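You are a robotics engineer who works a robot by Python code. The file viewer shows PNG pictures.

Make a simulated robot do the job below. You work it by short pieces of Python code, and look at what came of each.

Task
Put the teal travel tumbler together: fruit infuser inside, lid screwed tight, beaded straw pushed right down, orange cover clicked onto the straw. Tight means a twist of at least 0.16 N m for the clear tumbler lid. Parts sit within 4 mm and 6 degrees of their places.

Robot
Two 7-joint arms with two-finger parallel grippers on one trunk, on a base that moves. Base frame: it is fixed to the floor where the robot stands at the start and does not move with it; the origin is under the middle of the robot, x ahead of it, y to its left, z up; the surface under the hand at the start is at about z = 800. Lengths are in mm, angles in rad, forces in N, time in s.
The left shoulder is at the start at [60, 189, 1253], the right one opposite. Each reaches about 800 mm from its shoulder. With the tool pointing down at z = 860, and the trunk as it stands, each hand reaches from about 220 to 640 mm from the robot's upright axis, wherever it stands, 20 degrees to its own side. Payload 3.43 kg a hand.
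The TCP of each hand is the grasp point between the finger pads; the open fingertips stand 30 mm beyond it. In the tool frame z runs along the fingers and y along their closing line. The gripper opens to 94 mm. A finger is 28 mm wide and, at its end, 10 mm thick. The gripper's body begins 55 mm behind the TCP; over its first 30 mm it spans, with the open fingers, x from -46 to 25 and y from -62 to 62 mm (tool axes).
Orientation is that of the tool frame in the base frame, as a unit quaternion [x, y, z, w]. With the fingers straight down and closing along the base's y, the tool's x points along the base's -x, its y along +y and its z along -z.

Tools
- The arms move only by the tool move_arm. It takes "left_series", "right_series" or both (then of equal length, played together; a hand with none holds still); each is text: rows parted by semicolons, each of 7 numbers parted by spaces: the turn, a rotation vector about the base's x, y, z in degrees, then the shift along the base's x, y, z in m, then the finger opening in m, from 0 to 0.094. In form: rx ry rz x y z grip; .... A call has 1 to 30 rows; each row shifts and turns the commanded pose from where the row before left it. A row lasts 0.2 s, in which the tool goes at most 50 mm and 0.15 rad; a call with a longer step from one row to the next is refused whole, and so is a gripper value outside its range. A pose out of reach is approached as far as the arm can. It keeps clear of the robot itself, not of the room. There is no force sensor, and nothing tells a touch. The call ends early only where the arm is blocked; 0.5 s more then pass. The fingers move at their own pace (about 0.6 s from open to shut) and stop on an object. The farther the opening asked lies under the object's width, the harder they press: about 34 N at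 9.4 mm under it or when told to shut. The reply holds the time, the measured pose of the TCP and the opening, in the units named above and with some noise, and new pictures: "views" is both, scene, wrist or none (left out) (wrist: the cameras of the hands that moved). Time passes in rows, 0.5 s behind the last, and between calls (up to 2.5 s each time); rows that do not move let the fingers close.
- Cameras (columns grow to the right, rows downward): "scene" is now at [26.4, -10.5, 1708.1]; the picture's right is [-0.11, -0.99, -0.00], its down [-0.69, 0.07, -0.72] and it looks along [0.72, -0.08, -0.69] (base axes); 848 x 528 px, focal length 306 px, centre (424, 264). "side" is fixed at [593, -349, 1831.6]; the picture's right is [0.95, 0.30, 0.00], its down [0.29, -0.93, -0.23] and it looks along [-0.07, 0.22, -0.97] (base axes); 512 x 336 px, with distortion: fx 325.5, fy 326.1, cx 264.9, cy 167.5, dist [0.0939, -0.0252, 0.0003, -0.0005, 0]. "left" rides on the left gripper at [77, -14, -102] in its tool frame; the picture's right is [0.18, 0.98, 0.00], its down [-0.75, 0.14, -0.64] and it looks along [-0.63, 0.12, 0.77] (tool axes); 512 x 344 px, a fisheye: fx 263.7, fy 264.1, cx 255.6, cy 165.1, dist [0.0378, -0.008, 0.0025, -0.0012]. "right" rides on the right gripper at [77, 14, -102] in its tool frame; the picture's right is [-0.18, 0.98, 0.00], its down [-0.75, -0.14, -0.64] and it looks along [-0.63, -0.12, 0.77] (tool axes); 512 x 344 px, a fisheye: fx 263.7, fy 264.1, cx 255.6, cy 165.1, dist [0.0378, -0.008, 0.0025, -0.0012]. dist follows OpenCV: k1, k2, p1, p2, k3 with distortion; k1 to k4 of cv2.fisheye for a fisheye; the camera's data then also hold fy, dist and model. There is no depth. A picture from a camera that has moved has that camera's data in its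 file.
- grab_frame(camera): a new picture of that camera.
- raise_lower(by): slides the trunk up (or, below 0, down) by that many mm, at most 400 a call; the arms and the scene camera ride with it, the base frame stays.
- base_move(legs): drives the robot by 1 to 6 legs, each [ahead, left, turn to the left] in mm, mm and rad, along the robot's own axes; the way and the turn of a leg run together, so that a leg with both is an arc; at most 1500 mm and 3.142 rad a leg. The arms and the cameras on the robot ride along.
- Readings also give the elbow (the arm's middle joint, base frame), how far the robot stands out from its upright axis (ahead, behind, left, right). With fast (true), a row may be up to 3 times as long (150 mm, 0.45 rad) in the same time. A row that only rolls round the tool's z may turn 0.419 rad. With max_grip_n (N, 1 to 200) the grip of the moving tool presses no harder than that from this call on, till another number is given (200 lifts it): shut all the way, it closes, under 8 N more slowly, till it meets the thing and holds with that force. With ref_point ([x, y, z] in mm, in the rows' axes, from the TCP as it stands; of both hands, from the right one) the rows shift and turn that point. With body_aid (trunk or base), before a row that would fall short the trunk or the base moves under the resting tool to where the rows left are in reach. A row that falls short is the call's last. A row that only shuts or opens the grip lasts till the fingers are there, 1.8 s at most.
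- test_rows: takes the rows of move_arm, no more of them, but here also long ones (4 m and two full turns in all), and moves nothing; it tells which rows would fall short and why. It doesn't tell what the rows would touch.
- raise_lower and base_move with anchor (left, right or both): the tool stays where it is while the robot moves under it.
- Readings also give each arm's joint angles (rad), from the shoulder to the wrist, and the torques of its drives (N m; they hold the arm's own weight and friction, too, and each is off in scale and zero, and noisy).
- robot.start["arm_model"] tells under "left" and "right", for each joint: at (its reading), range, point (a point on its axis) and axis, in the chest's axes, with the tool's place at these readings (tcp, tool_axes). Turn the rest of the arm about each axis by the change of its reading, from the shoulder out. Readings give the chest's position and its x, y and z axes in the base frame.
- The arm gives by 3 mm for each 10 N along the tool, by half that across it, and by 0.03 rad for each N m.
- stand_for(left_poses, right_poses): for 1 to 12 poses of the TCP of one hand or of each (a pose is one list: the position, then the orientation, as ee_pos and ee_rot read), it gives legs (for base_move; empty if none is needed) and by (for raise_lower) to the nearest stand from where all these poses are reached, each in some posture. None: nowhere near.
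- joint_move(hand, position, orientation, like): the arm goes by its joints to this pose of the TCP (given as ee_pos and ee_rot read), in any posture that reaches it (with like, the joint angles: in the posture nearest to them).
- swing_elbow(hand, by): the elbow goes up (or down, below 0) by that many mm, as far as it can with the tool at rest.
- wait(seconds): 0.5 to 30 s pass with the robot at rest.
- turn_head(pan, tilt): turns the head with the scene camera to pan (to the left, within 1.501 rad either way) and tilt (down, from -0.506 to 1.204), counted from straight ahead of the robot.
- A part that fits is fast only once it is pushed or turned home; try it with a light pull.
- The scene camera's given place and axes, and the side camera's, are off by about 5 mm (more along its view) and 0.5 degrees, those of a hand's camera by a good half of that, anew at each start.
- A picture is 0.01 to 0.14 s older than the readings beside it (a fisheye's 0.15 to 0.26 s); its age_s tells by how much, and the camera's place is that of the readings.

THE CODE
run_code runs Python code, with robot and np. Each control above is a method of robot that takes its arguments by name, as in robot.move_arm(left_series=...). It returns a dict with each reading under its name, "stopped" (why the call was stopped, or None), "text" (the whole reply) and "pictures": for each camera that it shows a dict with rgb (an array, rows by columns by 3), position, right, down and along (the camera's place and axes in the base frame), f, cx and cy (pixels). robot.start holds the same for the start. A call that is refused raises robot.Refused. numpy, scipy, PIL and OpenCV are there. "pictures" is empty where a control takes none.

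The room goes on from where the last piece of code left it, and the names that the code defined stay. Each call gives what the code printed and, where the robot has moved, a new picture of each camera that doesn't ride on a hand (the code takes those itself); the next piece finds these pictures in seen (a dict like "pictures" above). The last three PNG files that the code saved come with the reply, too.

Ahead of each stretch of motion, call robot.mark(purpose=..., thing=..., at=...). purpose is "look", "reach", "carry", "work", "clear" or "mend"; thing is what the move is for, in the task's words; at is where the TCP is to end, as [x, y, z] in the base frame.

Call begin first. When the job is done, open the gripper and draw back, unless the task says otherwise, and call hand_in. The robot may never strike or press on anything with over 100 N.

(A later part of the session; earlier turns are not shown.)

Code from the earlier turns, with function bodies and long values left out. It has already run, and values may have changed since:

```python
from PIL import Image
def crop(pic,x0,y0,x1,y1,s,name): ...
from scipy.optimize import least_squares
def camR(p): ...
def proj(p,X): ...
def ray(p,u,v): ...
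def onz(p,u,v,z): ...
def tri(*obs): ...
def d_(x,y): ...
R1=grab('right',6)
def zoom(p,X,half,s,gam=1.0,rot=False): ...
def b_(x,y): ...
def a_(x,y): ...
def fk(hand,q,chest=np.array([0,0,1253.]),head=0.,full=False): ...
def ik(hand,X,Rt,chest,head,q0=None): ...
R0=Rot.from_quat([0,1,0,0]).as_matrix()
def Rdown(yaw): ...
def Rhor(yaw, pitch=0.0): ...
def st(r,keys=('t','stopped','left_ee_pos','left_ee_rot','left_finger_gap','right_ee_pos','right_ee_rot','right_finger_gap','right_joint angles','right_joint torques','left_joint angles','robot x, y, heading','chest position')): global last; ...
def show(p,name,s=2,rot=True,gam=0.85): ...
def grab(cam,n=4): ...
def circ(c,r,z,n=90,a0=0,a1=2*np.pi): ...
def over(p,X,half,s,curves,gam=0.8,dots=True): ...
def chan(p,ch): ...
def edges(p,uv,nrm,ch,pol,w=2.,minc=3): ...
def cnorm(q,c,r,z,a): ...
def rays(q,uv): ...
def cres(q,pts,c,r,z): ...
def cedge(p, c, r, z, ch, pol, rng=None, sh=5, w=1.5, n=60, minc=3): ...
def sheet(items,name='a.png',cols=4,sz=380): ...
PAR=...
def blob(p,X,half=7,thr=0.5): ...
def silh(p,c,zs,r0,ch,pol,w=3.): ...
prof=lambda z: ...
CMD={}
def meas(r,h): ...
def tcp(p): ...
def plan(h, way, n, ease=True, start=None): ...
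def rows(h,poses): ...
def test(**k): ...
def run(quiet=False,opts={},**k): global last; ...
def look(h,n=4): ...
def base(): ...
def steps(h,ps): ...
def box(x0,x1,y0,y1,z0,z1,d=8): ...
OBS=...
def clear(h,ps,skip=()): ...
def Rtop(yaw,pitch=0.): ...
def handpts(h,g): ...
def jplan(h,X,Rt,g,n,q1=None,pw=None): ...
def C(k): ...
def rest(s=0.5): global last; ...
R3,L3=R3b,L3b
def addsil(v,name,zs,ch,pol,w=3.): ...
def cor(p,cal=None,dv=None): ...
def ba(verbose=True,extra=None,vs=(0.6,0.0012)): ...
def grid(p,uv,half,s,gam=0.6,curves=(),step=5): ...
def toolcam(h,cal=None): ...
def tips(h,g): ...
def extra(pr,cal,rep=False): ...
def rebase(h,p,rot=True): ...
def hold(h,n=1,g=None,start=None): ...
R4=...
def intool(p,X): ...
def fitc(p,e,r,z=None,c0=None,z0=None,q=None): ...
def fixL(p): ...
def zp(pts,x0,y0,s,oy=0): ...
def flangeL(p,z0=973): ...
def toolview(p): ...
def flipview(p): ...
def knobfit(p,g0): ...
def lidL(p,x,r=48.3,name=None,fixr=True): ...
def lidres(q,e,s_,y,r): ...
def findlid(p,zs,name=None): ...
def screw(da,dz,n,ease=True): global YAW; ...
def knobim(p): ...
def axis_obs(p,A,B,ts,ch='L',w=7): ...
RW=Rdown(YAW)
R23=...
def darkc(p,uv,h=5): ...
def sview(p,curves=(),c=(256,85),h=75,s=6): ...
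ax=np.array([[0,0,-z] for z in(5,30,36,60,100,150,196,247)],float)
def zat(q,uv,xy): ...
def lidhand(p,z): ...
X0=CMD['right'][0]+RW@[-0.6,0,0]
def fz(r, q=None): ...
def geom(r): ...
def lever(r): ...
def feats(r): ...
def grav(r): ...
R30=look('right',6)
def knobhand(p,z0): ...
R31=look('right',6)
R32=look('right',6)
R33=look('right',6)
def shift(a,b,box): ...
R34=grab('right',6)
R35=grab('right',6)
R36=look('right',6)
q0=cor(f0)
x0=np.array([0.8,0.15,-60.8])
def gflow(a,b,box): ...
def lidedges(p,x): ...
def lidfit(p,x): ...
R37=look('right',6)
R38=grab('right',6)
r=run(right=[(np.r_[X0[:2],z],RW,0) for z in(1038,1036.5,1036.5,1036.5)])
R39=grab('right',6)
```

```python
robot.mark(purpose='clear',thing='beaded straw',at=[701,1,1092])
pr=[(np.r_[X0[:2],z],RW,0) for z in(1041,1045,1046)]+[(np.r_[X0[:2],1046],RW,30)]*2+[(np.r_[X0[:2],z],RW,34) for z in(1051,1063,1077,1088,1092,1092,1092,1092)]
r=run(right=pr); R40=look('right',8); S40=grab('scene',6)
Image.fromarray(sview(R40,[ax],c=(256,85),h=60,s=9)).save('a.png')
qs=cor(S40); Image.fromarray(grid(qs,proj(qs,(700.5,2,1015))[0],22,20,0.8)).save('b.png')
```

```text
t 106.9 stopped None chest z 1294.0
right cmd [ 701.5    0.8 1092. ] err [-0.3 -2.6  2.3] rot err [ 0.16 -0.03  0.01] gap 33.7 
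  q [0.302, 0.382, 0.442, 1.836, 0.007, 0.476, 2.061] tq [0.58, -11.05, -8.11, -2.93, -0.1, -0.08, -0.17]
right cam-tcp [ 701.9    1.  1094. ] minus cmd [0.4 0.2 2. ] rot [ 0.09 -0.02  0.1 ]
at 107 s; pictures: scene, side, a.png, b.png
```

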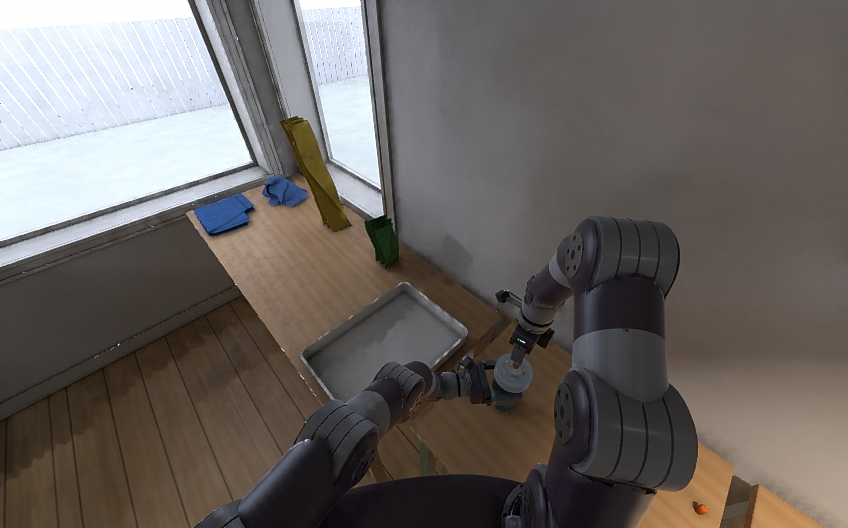

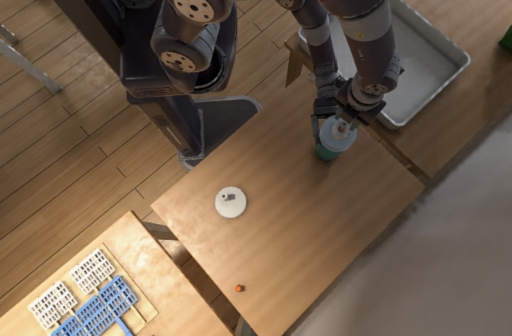

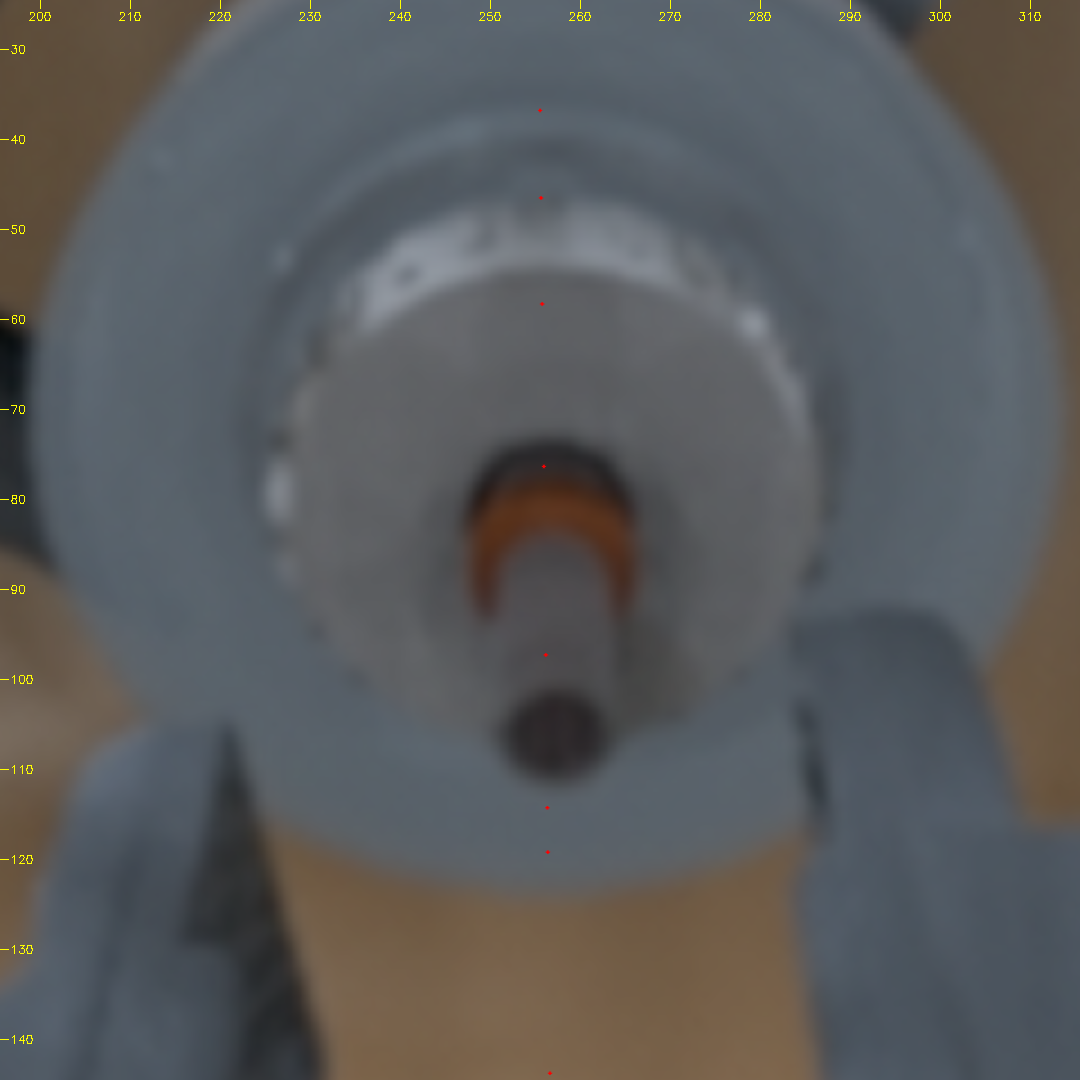

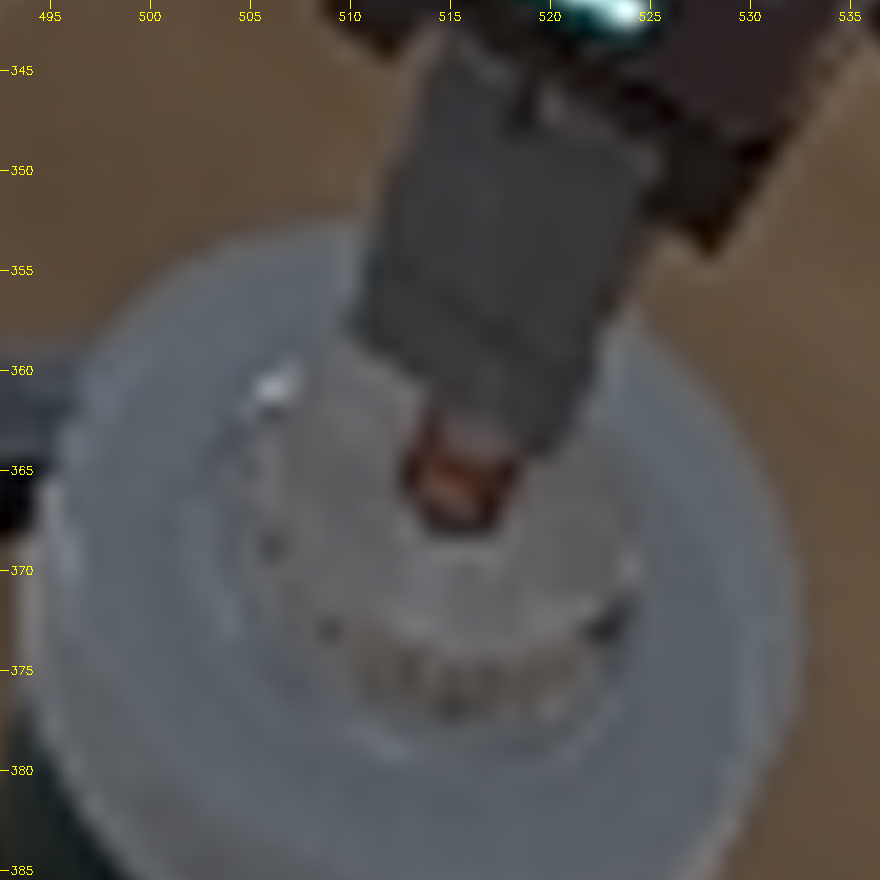

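```python
f=flipview(R40); q=cor(f); e=cedge(f,(0.5,0.5),3.6,-48.3,'L',1,n=24,sh=2,w=1.2); s=least_squares(lambda y:cres(q,e,y[:2],y[2],-48.3),[0,0,3.6],loss='soft_l1',f_scale=.3); print('straw top in hand frame',s.x)
el=cedge(f,(0,0),48.3,-105,'BR',-1,rng=(65,295),n=70,sh=4); print('lid',fitc(f,el,48.3,None,(0,0),-105))
STRAW=CMD['right'][0]+RW@R0.T@np.r_[s.x[:2],-48.3]; print('straw top, commanded frame',STRAW)
X0=CMD['right'][0].copy(); kx,ky=PAR['cover_x'],PAR['cover_y']
OBS['straw']=(700.5,2,7,1045); OBS['stand']=(456,-254,50,861); OBS['cover']=(kx,ky,10,824)
pr=plan('right',[((672,-110,1085),RW,36),((590,-400,950),RW,38),((kx,ky,868),RW,38)],19); pr+=hold('right',3,start=pr[-1]); steps('right',pr); clear('right',pr)
t_=robot.test_rows(right_series=rows('right',pr+[(np.array([kx,ky,832.]),RW,38)]))['text']; print(t_)
if 'every row is in reach' in t_:
    robot.mark(purpose='reach',thing='orange cover',at=[560,-485,835])
    r=run(right=pr); R41=look('right',8); S41=grab('scene',6); D41=grab('side',6)
    Image.fromarray(sview(R41,[ax],c=(256,105),h=50,s=10)).save('a.png')
    qs=cor(S41); qd=cor(D41); Image.fromarray(np.hstack([grid(qs,proj(qs,(700.5,2,1015))[0],20,20,0.8),grid(qd,proj(qd,(700.5,2,1015))[0],20,20,0.8)])).save('b.png')
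```

```text
straw top in hand frame [1.16 0.48 3.75]
lid (array([   0.59,    0.28, -104.82]), 0.16404068074871675)
straw top, commanded frame [ 701.44   -0.45 1043.7 ]
max step 35.7 0.000
right clearance {'cup': (72.7, 3), 'straw': (18.4, 1), 'cover': (16.7, 19), 'knob': (58.4, 2), 'stand': (128.7, 14), 'table': (37.0, 19), 'wall': (105.3, 19)}
every row is in reach
t 111.4 stopped None chest z 1293.5
right cmd [ 560.5 -484.7  868. ] err [-1.3 -3.1 -1.7] rot err [-0.03  0.25  0.1 ] gap 37.5 
  q [1.52, 1.415, 0.232, 0.864, -0.003, 0.628, 0.852] tq [0.76, -17.28, -8.87, -3.28, -0.19, -0.13, -0.12]
right cam-tcp [ 559.5 -486.4  865.6] minus cmd [-1.  -1.7 -2.4] rot [0.1  0.29 0.11]
at 111 s; pictures: scene, side, a.png, b.png
```

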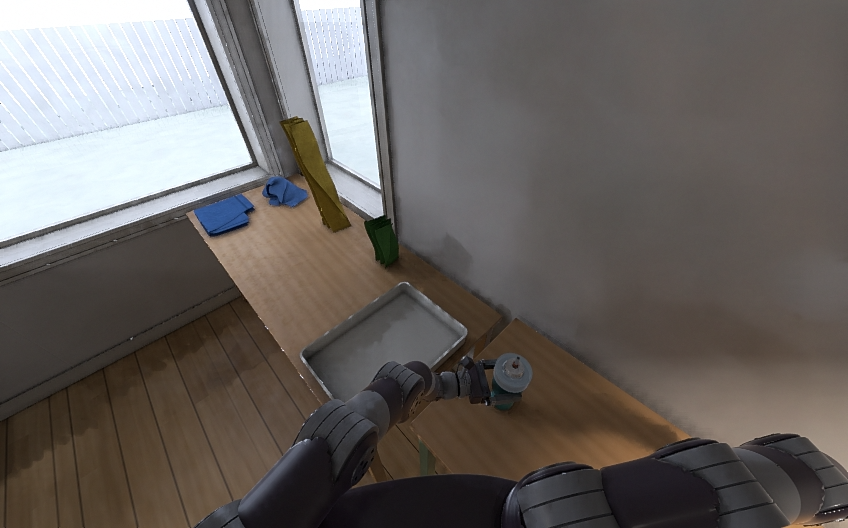

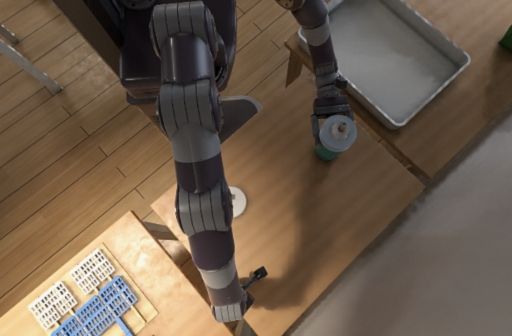

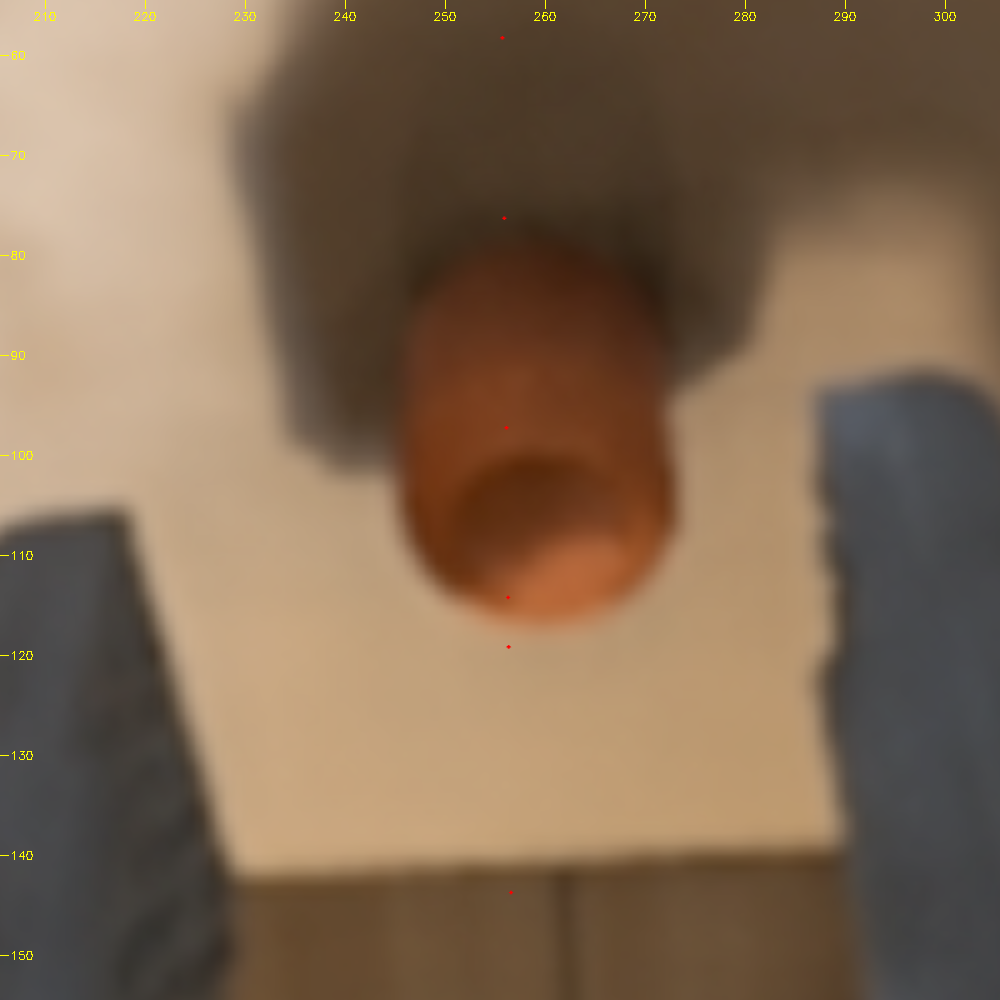

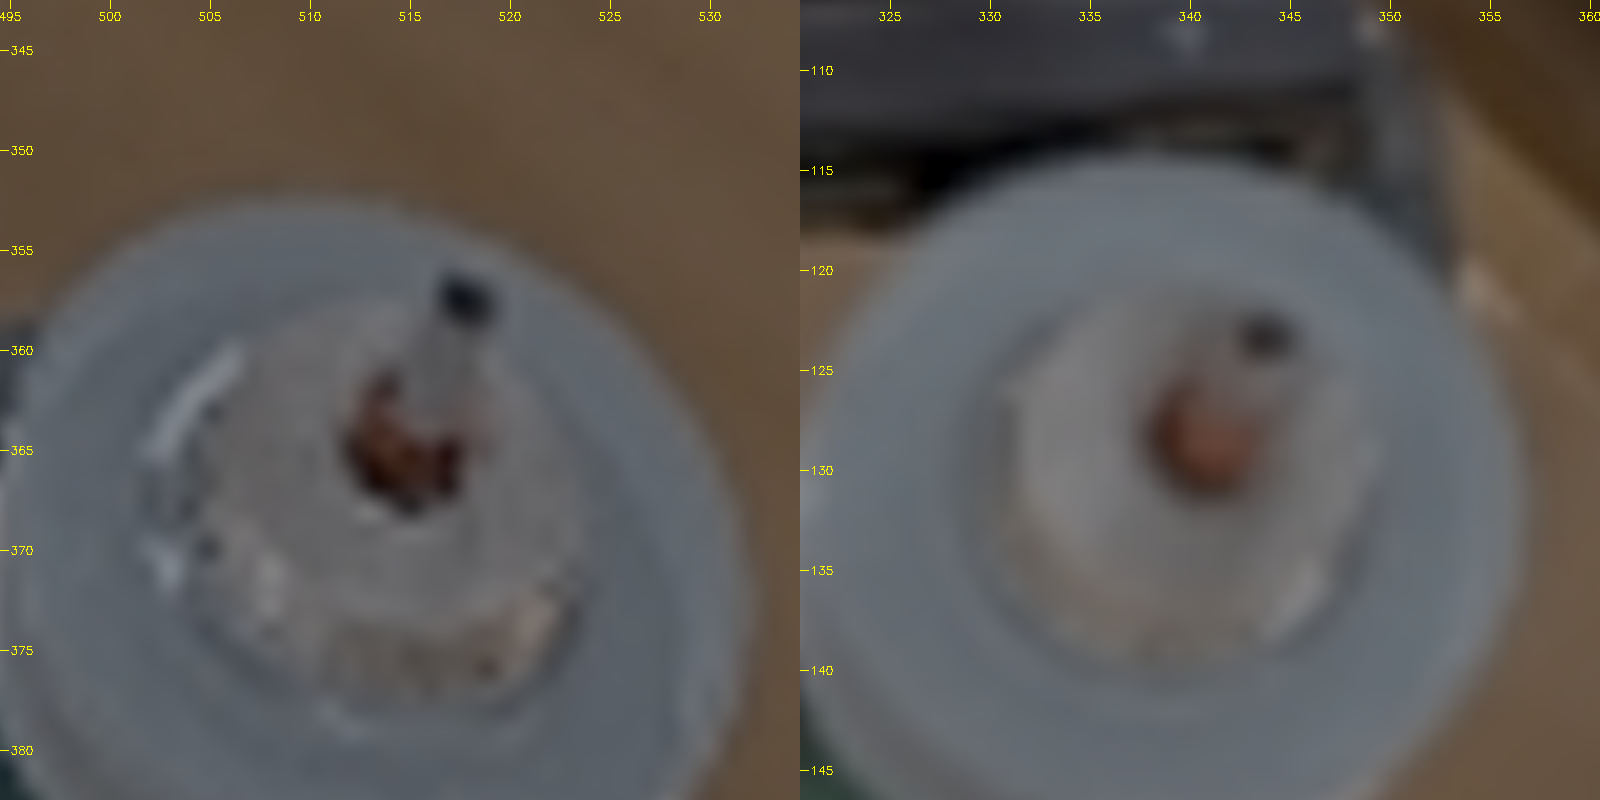

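```python
def och(p):
    d=dict(p); a=p['rgbf']; s=(a[...,0]-a[...,1])/(a.sum(2)+5)*400; d['rgbf']=np.repeat(s[...,None],3,2); return d
f=flipview(R41); fo=och(f); q=cor(f); zt=-66.3
eb=cedge(fo,(-1,1.8),9.2,zt,'L',-1,rng=(-80,80),n=30,sh=3); so=silh(fo,(-1,1.8),np.arange(zt+4,zt+19,2.),9.2,'L',-1,w=2.5); ss=np.vstack([a[2] for a in so])
def cres2(y):
    dd=rays(q,ss); dv=y[:2]-q['position'][:2]; hn=np.linalg.norm(dd[:,:2],axis=1); h=dd[:,:2]/hn[:,None]
    return np.r_[cres(q,eb,y[:2],y[2],zt),(np.abs(h[:,0]*dv[1]-h[:,1]*dv[0])-y[2])*1.5]
s=least_squares(cres2,[-1,1.8,9.2],loss='soft_l1',f_scale=.3); kc=s.x; print('cover x,y,r in hand frame',kc)
et=np.array([[259.3,100.2],[254,102],[251,107.5],[264,101.3],[268.3,107],[260,117.2]])
s=least_squares(lambda y:cres(q,et,kc[:2],y[0],y[1]),[6,-42]); print('top r,z',s.x,s.fun,'height',s.x[1]-zt)
# table height under the hand from the table's far edge, as seen before
Image.fromarray(over(q,(258,98),30,16,[eb,ss,et,circ(kc[:2],kc[2],zt,30),circ(kc[:2],*s.x,30),circ(kc[:2],kc[2],s.x[1]-4,30)])).save('a.png')
its=[grid(cor(p),proj(cor(p),(kx,ky,812))[0],h,200//h,0.8,[circ((kx,ky),kc[2],800.1,16),circ((kx,ky),s.x[0],800.1+s.x[1]-zt,12)]) for p,h in((R4,22),(R3,20),(R23,14),(R1,14))]; sheet(its,'b.png',4,400)
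```

```text
cover x,y,r in hand frame [-2.13  2.09  8.9 ]
top r,z [  5.7  -38.41] [ 0.34 -0.11 -1.12  0.42  0.19  0.4 ] height 27.892680745991825
at 111 s; pictures: a.png, b.png
```

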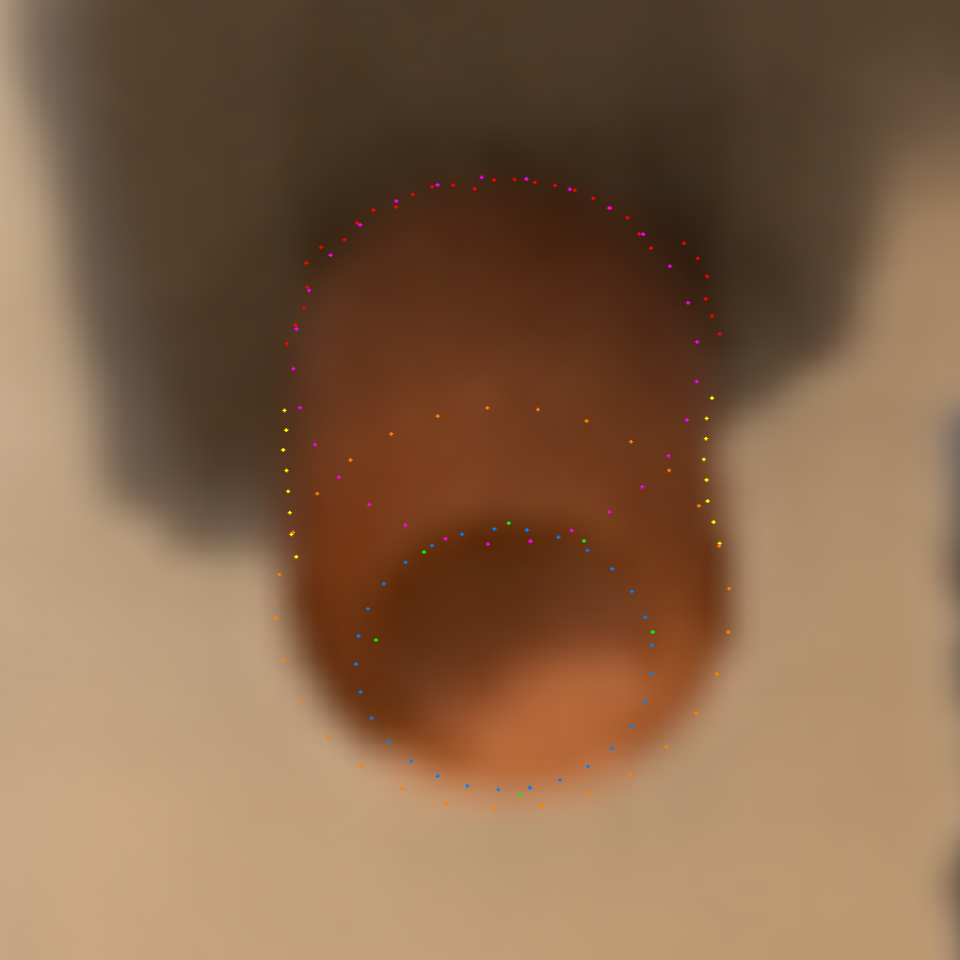

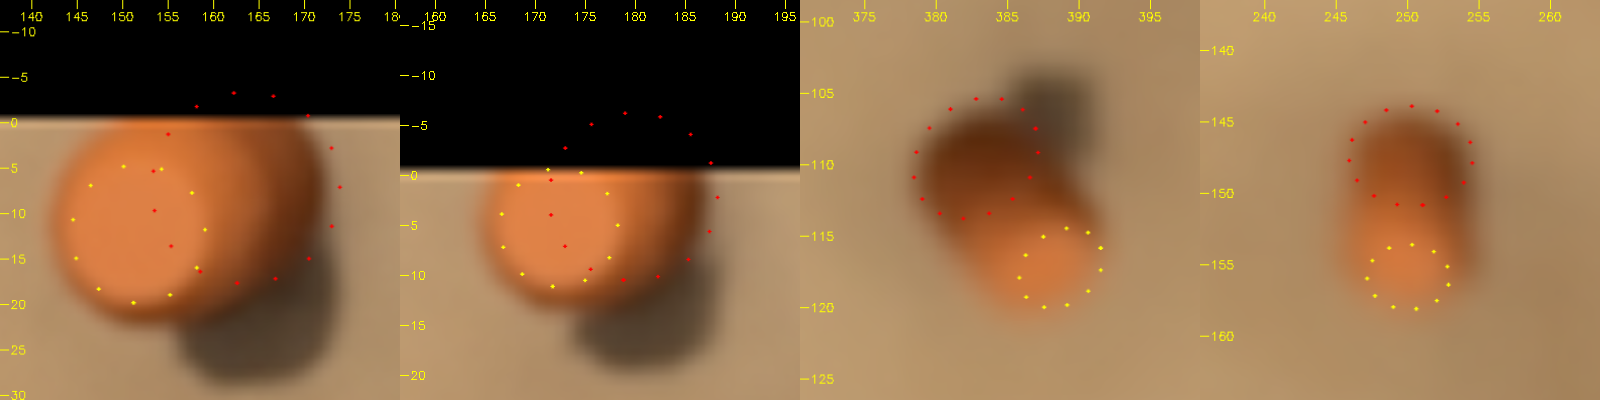

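```python
def h2w(v): return RW@R0.T@np.array(v,float)
X0=CMD['right'][0].copy(); d=h2w([-2.0,2.1,0])
pr=plan('right',[(X0+d+[0,0,-14],RW,34),(X0+d+[0,0,-31.5],RW,32)],5); pr+=hold('right',3,start=pr[-1])
r=run(right=pr); print('force %.1f'%fz(r)); R42=look('right',8)
def coverfit(p,zt,g,name='a.png',rr=None,sil=True):
    f=flipview(p); fo=och(f); q=cor(f); x=np.array([*g,9.])
    for sh in(3,0):
        eb=cedge(fo,x[:2],x[2],zt,'L',-1,rng=(-70,70) if sil else (-50,50),n=30,sh=sh)
        ss=np.vstack([a[2][~np.isnan(a[0])] for a in silh(fo,x[:2],np.arange(zt+4,zt+19,2.),x[2],'L',-1,w=2.5)]) if sil else None
        def F(y):
            o=[cres(q,eb,y[:2],y[2],zt)]
            if sil:
                dd=rays(q,ss); dv=y[:2]-q['position'][:2]; hn=np.linalg.norm(dd[:,:2],axis=1); h=dd[:,:2]/hn[:,None]; o.append((np.abs(h[:,0]*dv[1]-h[:,1]*dv[0])-y[2])*1.5)
            if rr: o.append([(y[2]-rr)*30])
            return np.concatenate(o)
        x=least_squares(F,x,loss='soft_l1',f_scale=.3).x
    print('cover x,y,r',x)
    Image.fromarray(grid(q,(256,122),45,11,0.8,[eb,ss if sil else eb,circ(x[:2],x[2],zt,30),circ(x[:2],5.7,zt+27,20)])).save(name); return x
x=coverfit(R42,-34.8,(0,0))
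```

```text
t 113.1 stopped None chest z 1293.5
right cmd [ 563.3 -483.7  836.5] err [-3.  -0.4 -0.3] rot err [0.03 0.16 0.1 ] gap 32.9 
  q [1.517, 1.532, 0.201, 0.771, -0.002, 0.634, 0.853] tq [0.55, -16.99, -8.97, -3.58, -0.12, -0.04, -0.19]
force 0.1
right cam-tcp [ 561.5 -482.7  836.4] minus cmd [-1.7  1.  -0.1] rot [0.01 0.12 0.11]
cover x,y,r [0.08 1.37 8.6 ]
at 113 s; pictures: scene, side, a.png
```

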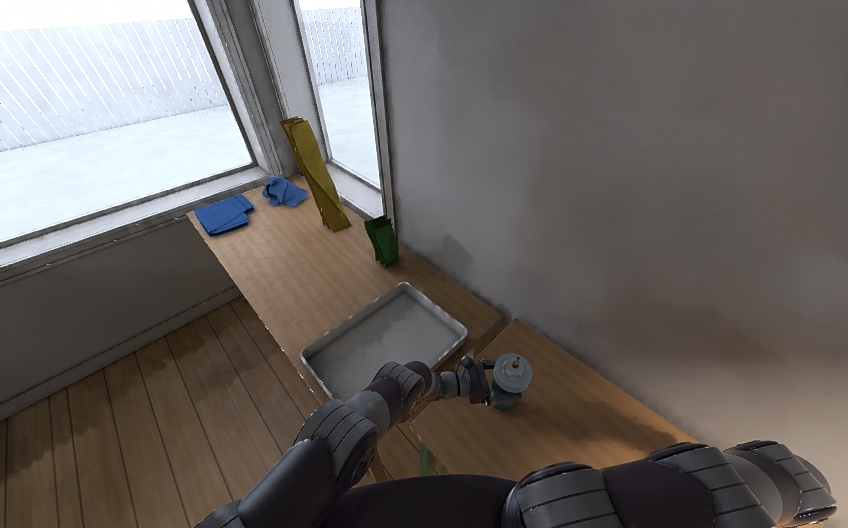

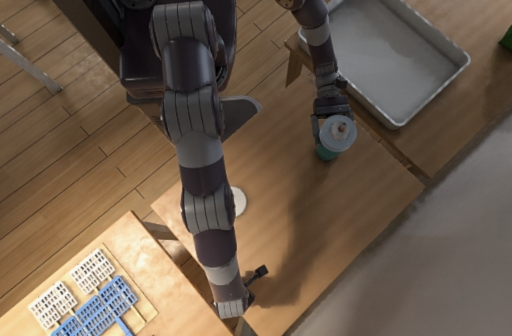

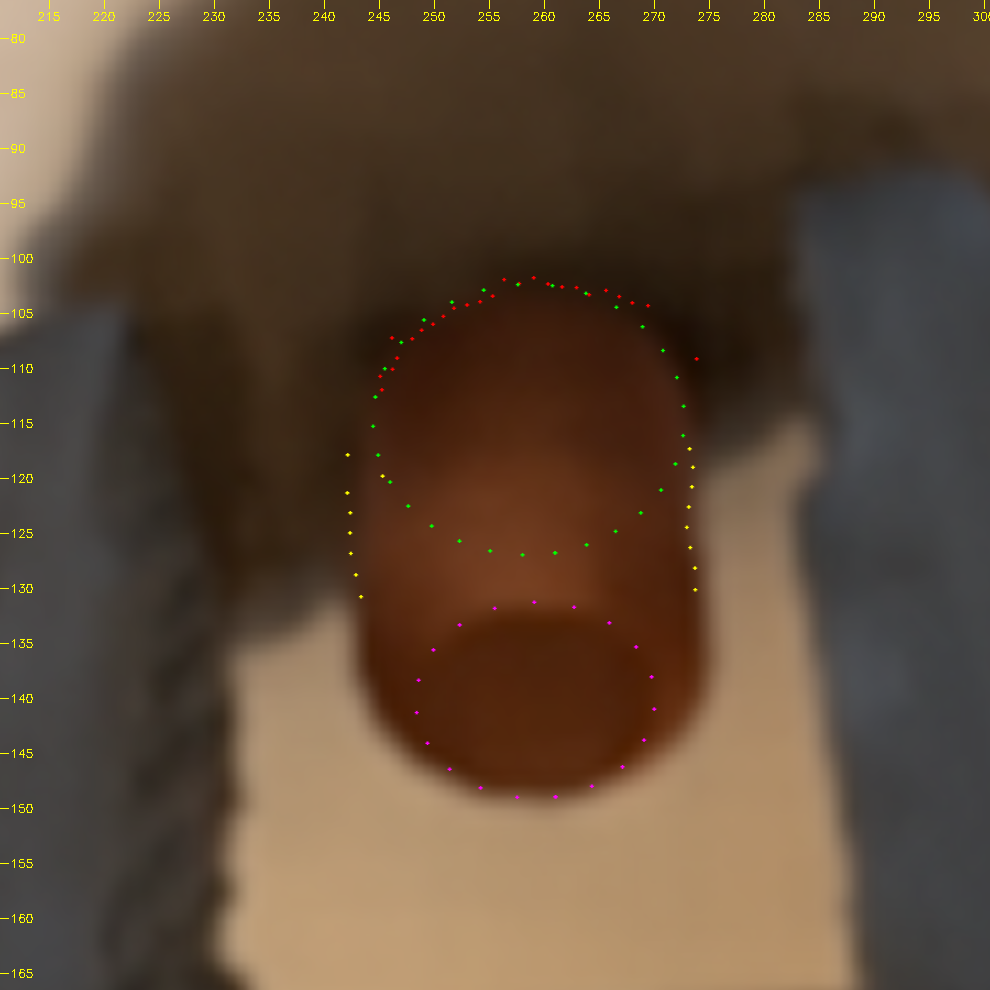

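```python
X0=CMD['right'][0]+h2w([0.2,1.2,0])
r=run(right=[(X0,RW,0)]*5,opts=dict(max_grip_n=30)); R43=look('right',6)
if 14<r['right_finger_gap']<22:
    robot.mark(purpose='carry',thing='orange cover',at=[701,0,1062])
    T=STRAW+[0,0,0]
    pr=plan('right',[(X0+[0,0,30],RW,0),((590,-400,975),RW,0),((675,-100,1108),RW,0),((T[0],T[1],1104),RW,0)],21); pr+=hold('right',3,start=pr[-1]); steps('right',pr)
    print([(round(float(np.hypot(*(X[:2]-T[:2])))),round(float(X[2]-36-1044))) for X,_,_ in pr[12:]])
    r=run(right=pr); R44=look('right',10)
    Image.fromarray(np.hstack([sview(R43,[ax],c=(256,110),h=55,s=8),sview(R44,[ax],c=(256,110),h=55,s=8)])).save('a.png')
```

```text
t 114.2 stopped None chest z 1293.5
right cmd [ 564.3 -484.3  836.5] err [-3.9 -0.9  0.7] rot err [ 0.22 -0.13  0.1 ] gap 17.0 
  q [1.518, 1.539, 0.194, 0.763, 0.01, 0.646, 0.843] tq [0.74, -16.74, -9.15, -3.42, -0.12, 0.06, -0.15]
right cam-tcp [ 563.8 -483.9  836.5] minus cmd [-0.4  0.4 -0. ] rot [ 0.3  -0.22  0.01]
max step 36.9 0.000
[(221, 5), (188, 15), (155, 23), (123, 27), (90, 28), (58, 28), (29, 26), (10, 25), (0, 24), (0, 24), (0, 24), (0, 24)]
t 119.1 stopped None chest z 1294.1
right cmd [ 701.4   -0.5 1104. ] err [-0.9 -0.9  0.2] rot err [-0.06  0.1   0.01] gap 17.0 
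  q [0.297, 0.339, 0.469, 1.812, -0.005, 0.52, 2.075] tq [0.64, -10.86, -8.02, -2.92, -0.17, -0.09, -0.19]
right cam-tcp [ 703.    -0.3 1105.1] minus cmd [1.6 0.2 1.1] rot [-0.1   0.    0.25]
at 119 s; pictures: scene, side, a.png
```

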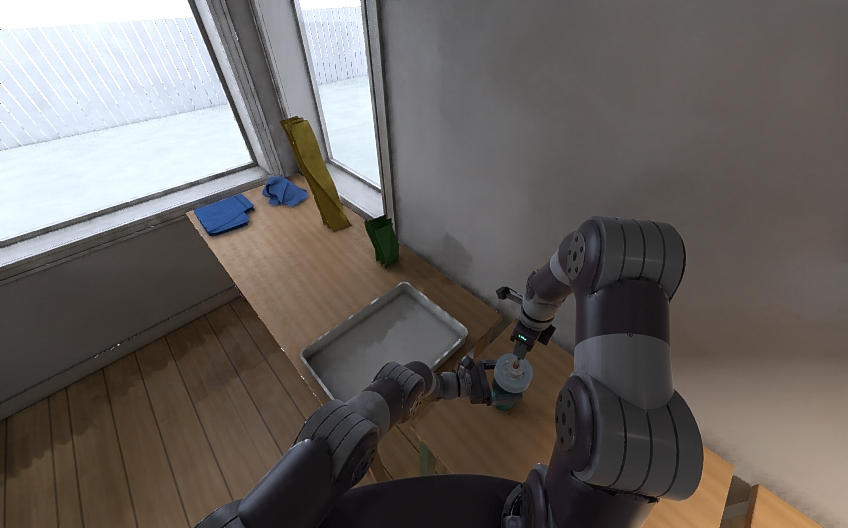

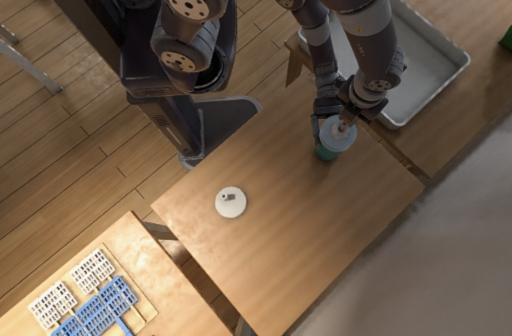

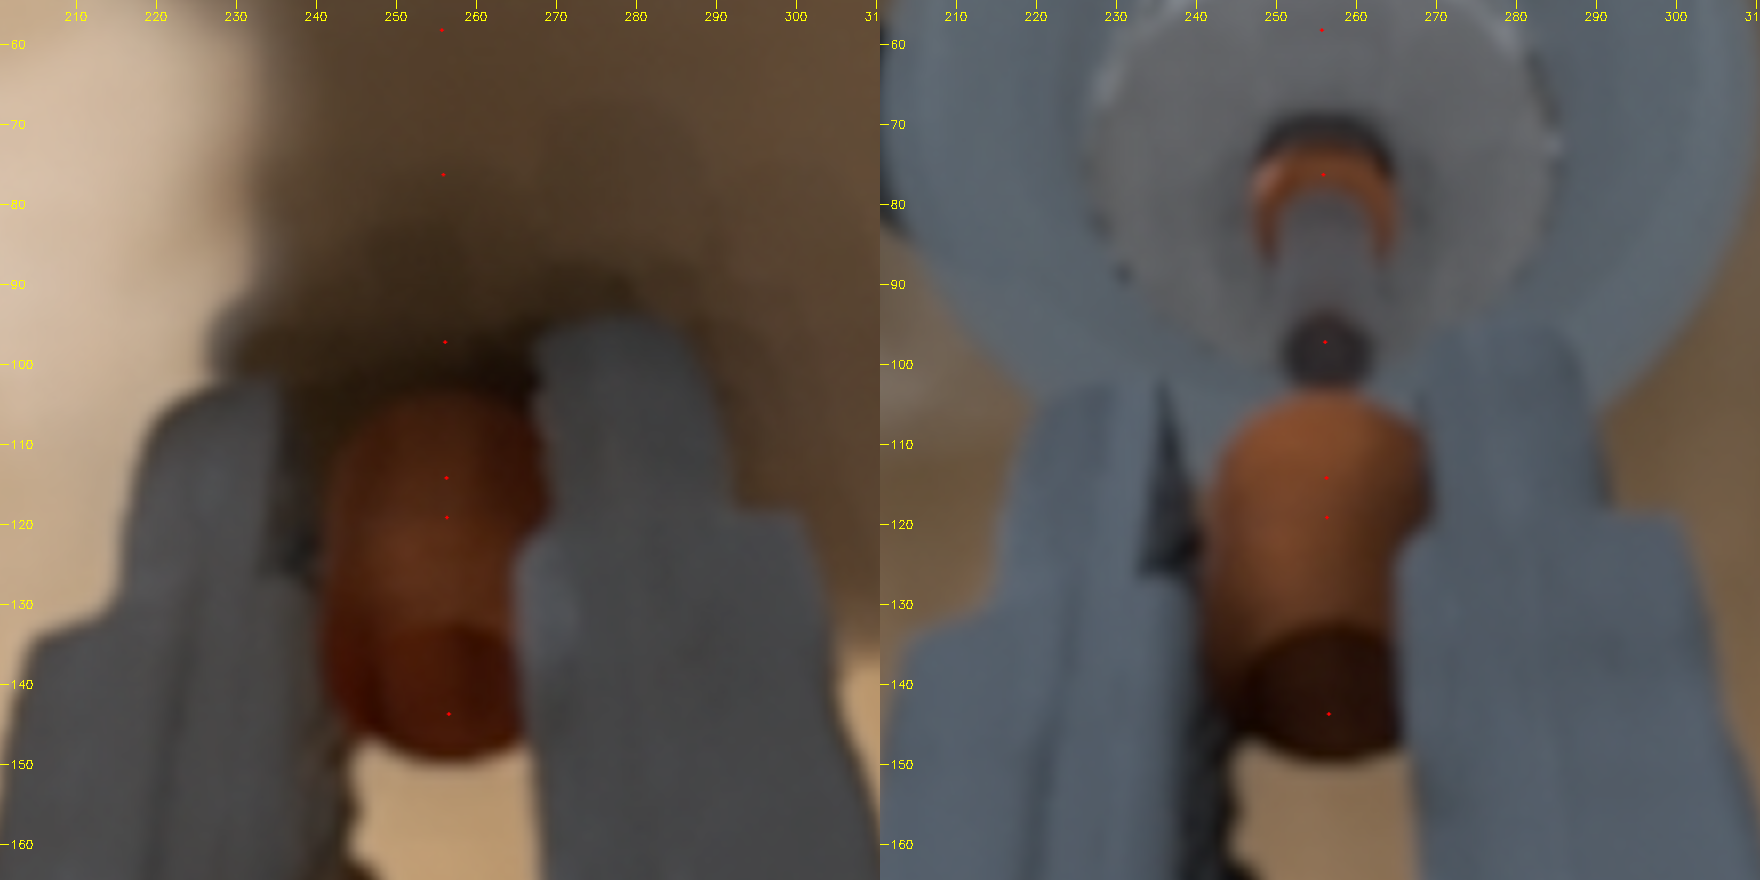

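```python
f=flipview(R44); q=cor(f)
el=cedge(f,(0,0),48.3,-117,'BR',-1,rng=(65,130),n=35,sh=3); el=np.vstack([el,cedge(f,(0,0),48.3,-117,'BR',-1,rng=(-130,-75),n=35,sh=3)]); xl,_=fitc(f,el,48.3,None,(0,0),-117); print('lid',xl)
zs_=-48.3+(xl[2]+104.82)
e=cedge(f,(0.5,0.2),3.7,zs_,'L',1,rng=(-125,125),n=24,sh=2,w=1.2); s=least_squares(lambda y:cres(q,e,y[:2],3.75,zs_),[0,0],loss='soft_l1',f_scale=.3); xs=s.x; print('straw top',xs,zs_)
eb=cedge(f,(0,0),8.55,-35.5,'RB',-1,rng=(-75,45),n=30,sh=2)
for zb in(-34.5,-35.5,-36.5): print('cover bottom at',zb,fitc(f,eb,8.55,zb,(0,0)))
print('free z',fitc(f,eb,8.55,None,(0,0),-35.5))
# width in the open view before gripping
f2=flipview(R42); q2=cor(f2); a,_=edges(f2,np.array([[243.,v] for v in(134,135,136,137)]),np.array([[-1.,0]]*4),'L',1,2); b,_=edges(f2,np.array([[275.,v] for v in(134,135,136,137)]),np.array([[1.,0]]*4),'L',1,2)
ang=np.arccos((rays(q2,a)*rays(q2,b)).sum(1)).mean(); dist=8.55/np.sin(ang/2); o,d=ray(q2,(a[:,0].mean()+b[:,0].mean())/2,135.5); print('axis point from width',o+d*dist)
Image.fromarray(grid(q,(256,115),40,12,0.8,[e,eb,circ((0,0),8.55,-35.5,30)])).save('a.png')
```

```text
lid [   0.04   -0.12 -116.17]
straw top [ 0.97 -0.01] -59.65478871914658
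cover bottom at -34.5 (array([ 0.52, -0.19]), 0.2489370902279429)
cover bottom at -35.5 (array([ 1.02, -0.27]), 0.23473785352376772)
cover bottom at -36.5 (array([ 1.51, -0.35]), 0.22558834746269038)
free z (array([  6.4 ,  -1.11, -46.39]), 0.23475061092164795)
axis point from width [ -1.2    1.48 -10.48]
at 119 s; pictures: a.png
```

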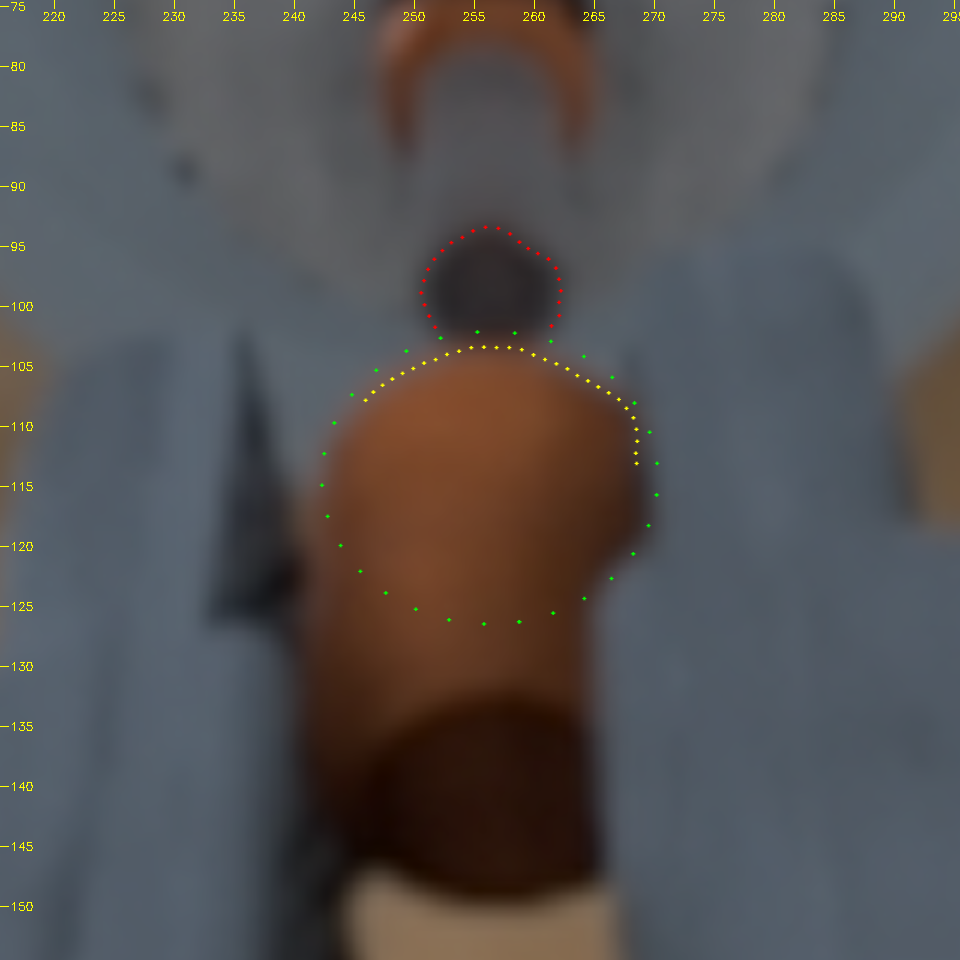

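```python
X0=CMD['right'][0]+h2w([0.3,0.15,0])
robot.mark(purpose='work',thing='orange cover',at=[701,0,1060])
def zrow(zs,g=0): return [(np.r_[X0[:2],z],RW,g) for z in zs]
def state(tag=''):
    p=grab('right',5); f=flipview(p); z0=-116.2+(1104-CMD['right'][0][2])
    try: x=lidfit(p,[0,0,min(z0,state.z+4) if state.z else z0]); state.z=x[2]
    except Exception as e_: x=None
    print(tag,'cmd z %.1f force %.1f lid in hand'%(CMD['right'][0][2],fz(last)),x,'cover top shift',shift(R44,p,(245,126,264,155))); return p
state.z=None
r=run(right=zrow((1099,1092,1086,1082,1079,1076,1073,1073,1073)),quiet=True); Rk=state()
for z in(1069,1065,1061,1057,1054):
    if fz(r)>9: break
    r=run(right=zrow((z,z,z)),quiet=True); Rk=state()
Image.fromarray(sview(Rk,c=(256,110),h=55,s=9)).save('a.png')
```

```text
cmd z 1073.0 force 0.3 lid in hand [ -0.6   -0.75 -84.45] cover top shift [0.06 0.08]
 cmd z 1069.0 force 1.0 lid in hand [ -1.26  -0.24 -80.83] cover top shift [0.05 0.08]
 cmd z 1065.0 force 0.5 lid in hand [ -0.93  -0.31 -76.56] cover top shift [0.03 0.09]
 cmd z 1061.0 force 8.3 lid in hand [ -0.4   -0.68 -75.16] cover top shift [0.04 0.11]
 cmd z 1057.0 force 17.1 lid in hand [  0.41  -1.19 -75.12] cover top shift [0.06 0.13]
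at 124 s; pictures: scene, side, a.png
```

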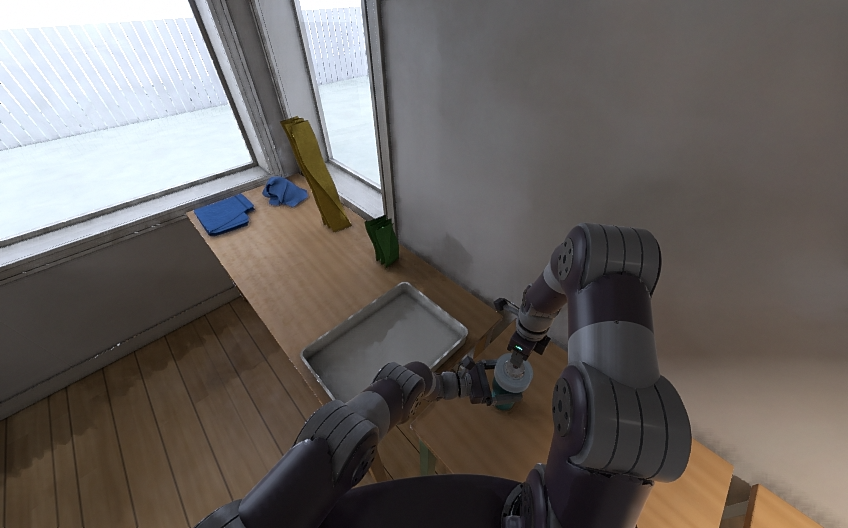

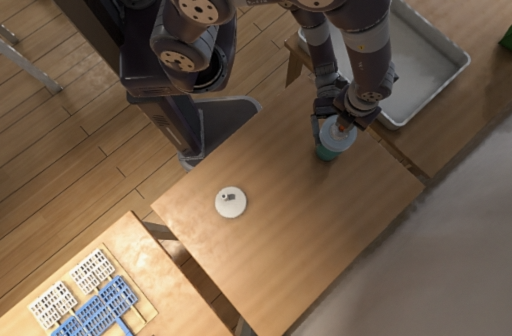

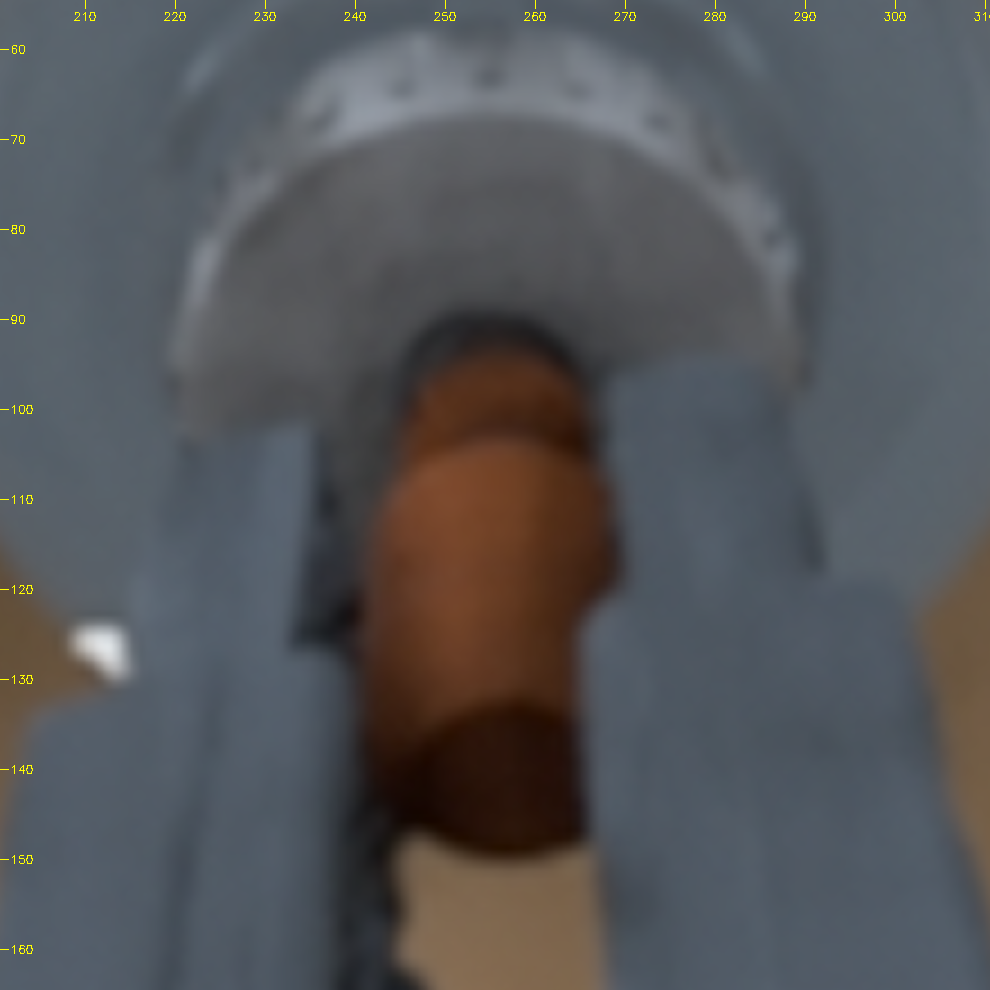

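```python
R45=Rk
r=run(right=zrow((1061,1064,1064,1064)),quiet=True); R46=state('unloaded')
r=run(right=zrow((1064,1064,1064,1066,1068,1069.5,1069.5,1069.5,1069.5)),opts=dict(max_grip_n=1.5)); R47=state('pull')
print('bead shift',shift(R46,R47,(247,92,265,102)))
Image.fromarray(np.hstack([sview(R46,c=(256,110),h=50,s=8),sview(R47,c=(256,110),h=50,s=8)])).save('a.png')
```

```text
unloaded cmd z 1064.0 force 0.8 lid in hand [ -0.15  -0.08 -75.29] cover top shift [0.06 0.22]
t 126.7 stopped None chest z 1294.5
right cmd [ 701.5   -0.8 1069.5] err [-0.4 -0.5  0.6] rot err [-0.13  0.19  0.01] gap 17.4 
  q [0.3, 0.415, 0.515, 1.782, -0.003, 0.429, 2.072] tq [0.77, -11.12, -8.19, -2.71, -0.15, -0.05, -0.11]
pull cmd z 1069.5 force 0.4 lid in hand [ -0.18  -0.19 -80.34] cover top shift [-0.22  0.17]
bead shift [ 0.52 -2.8 ]
at 127 s; pictures: scene, side, a.png
```

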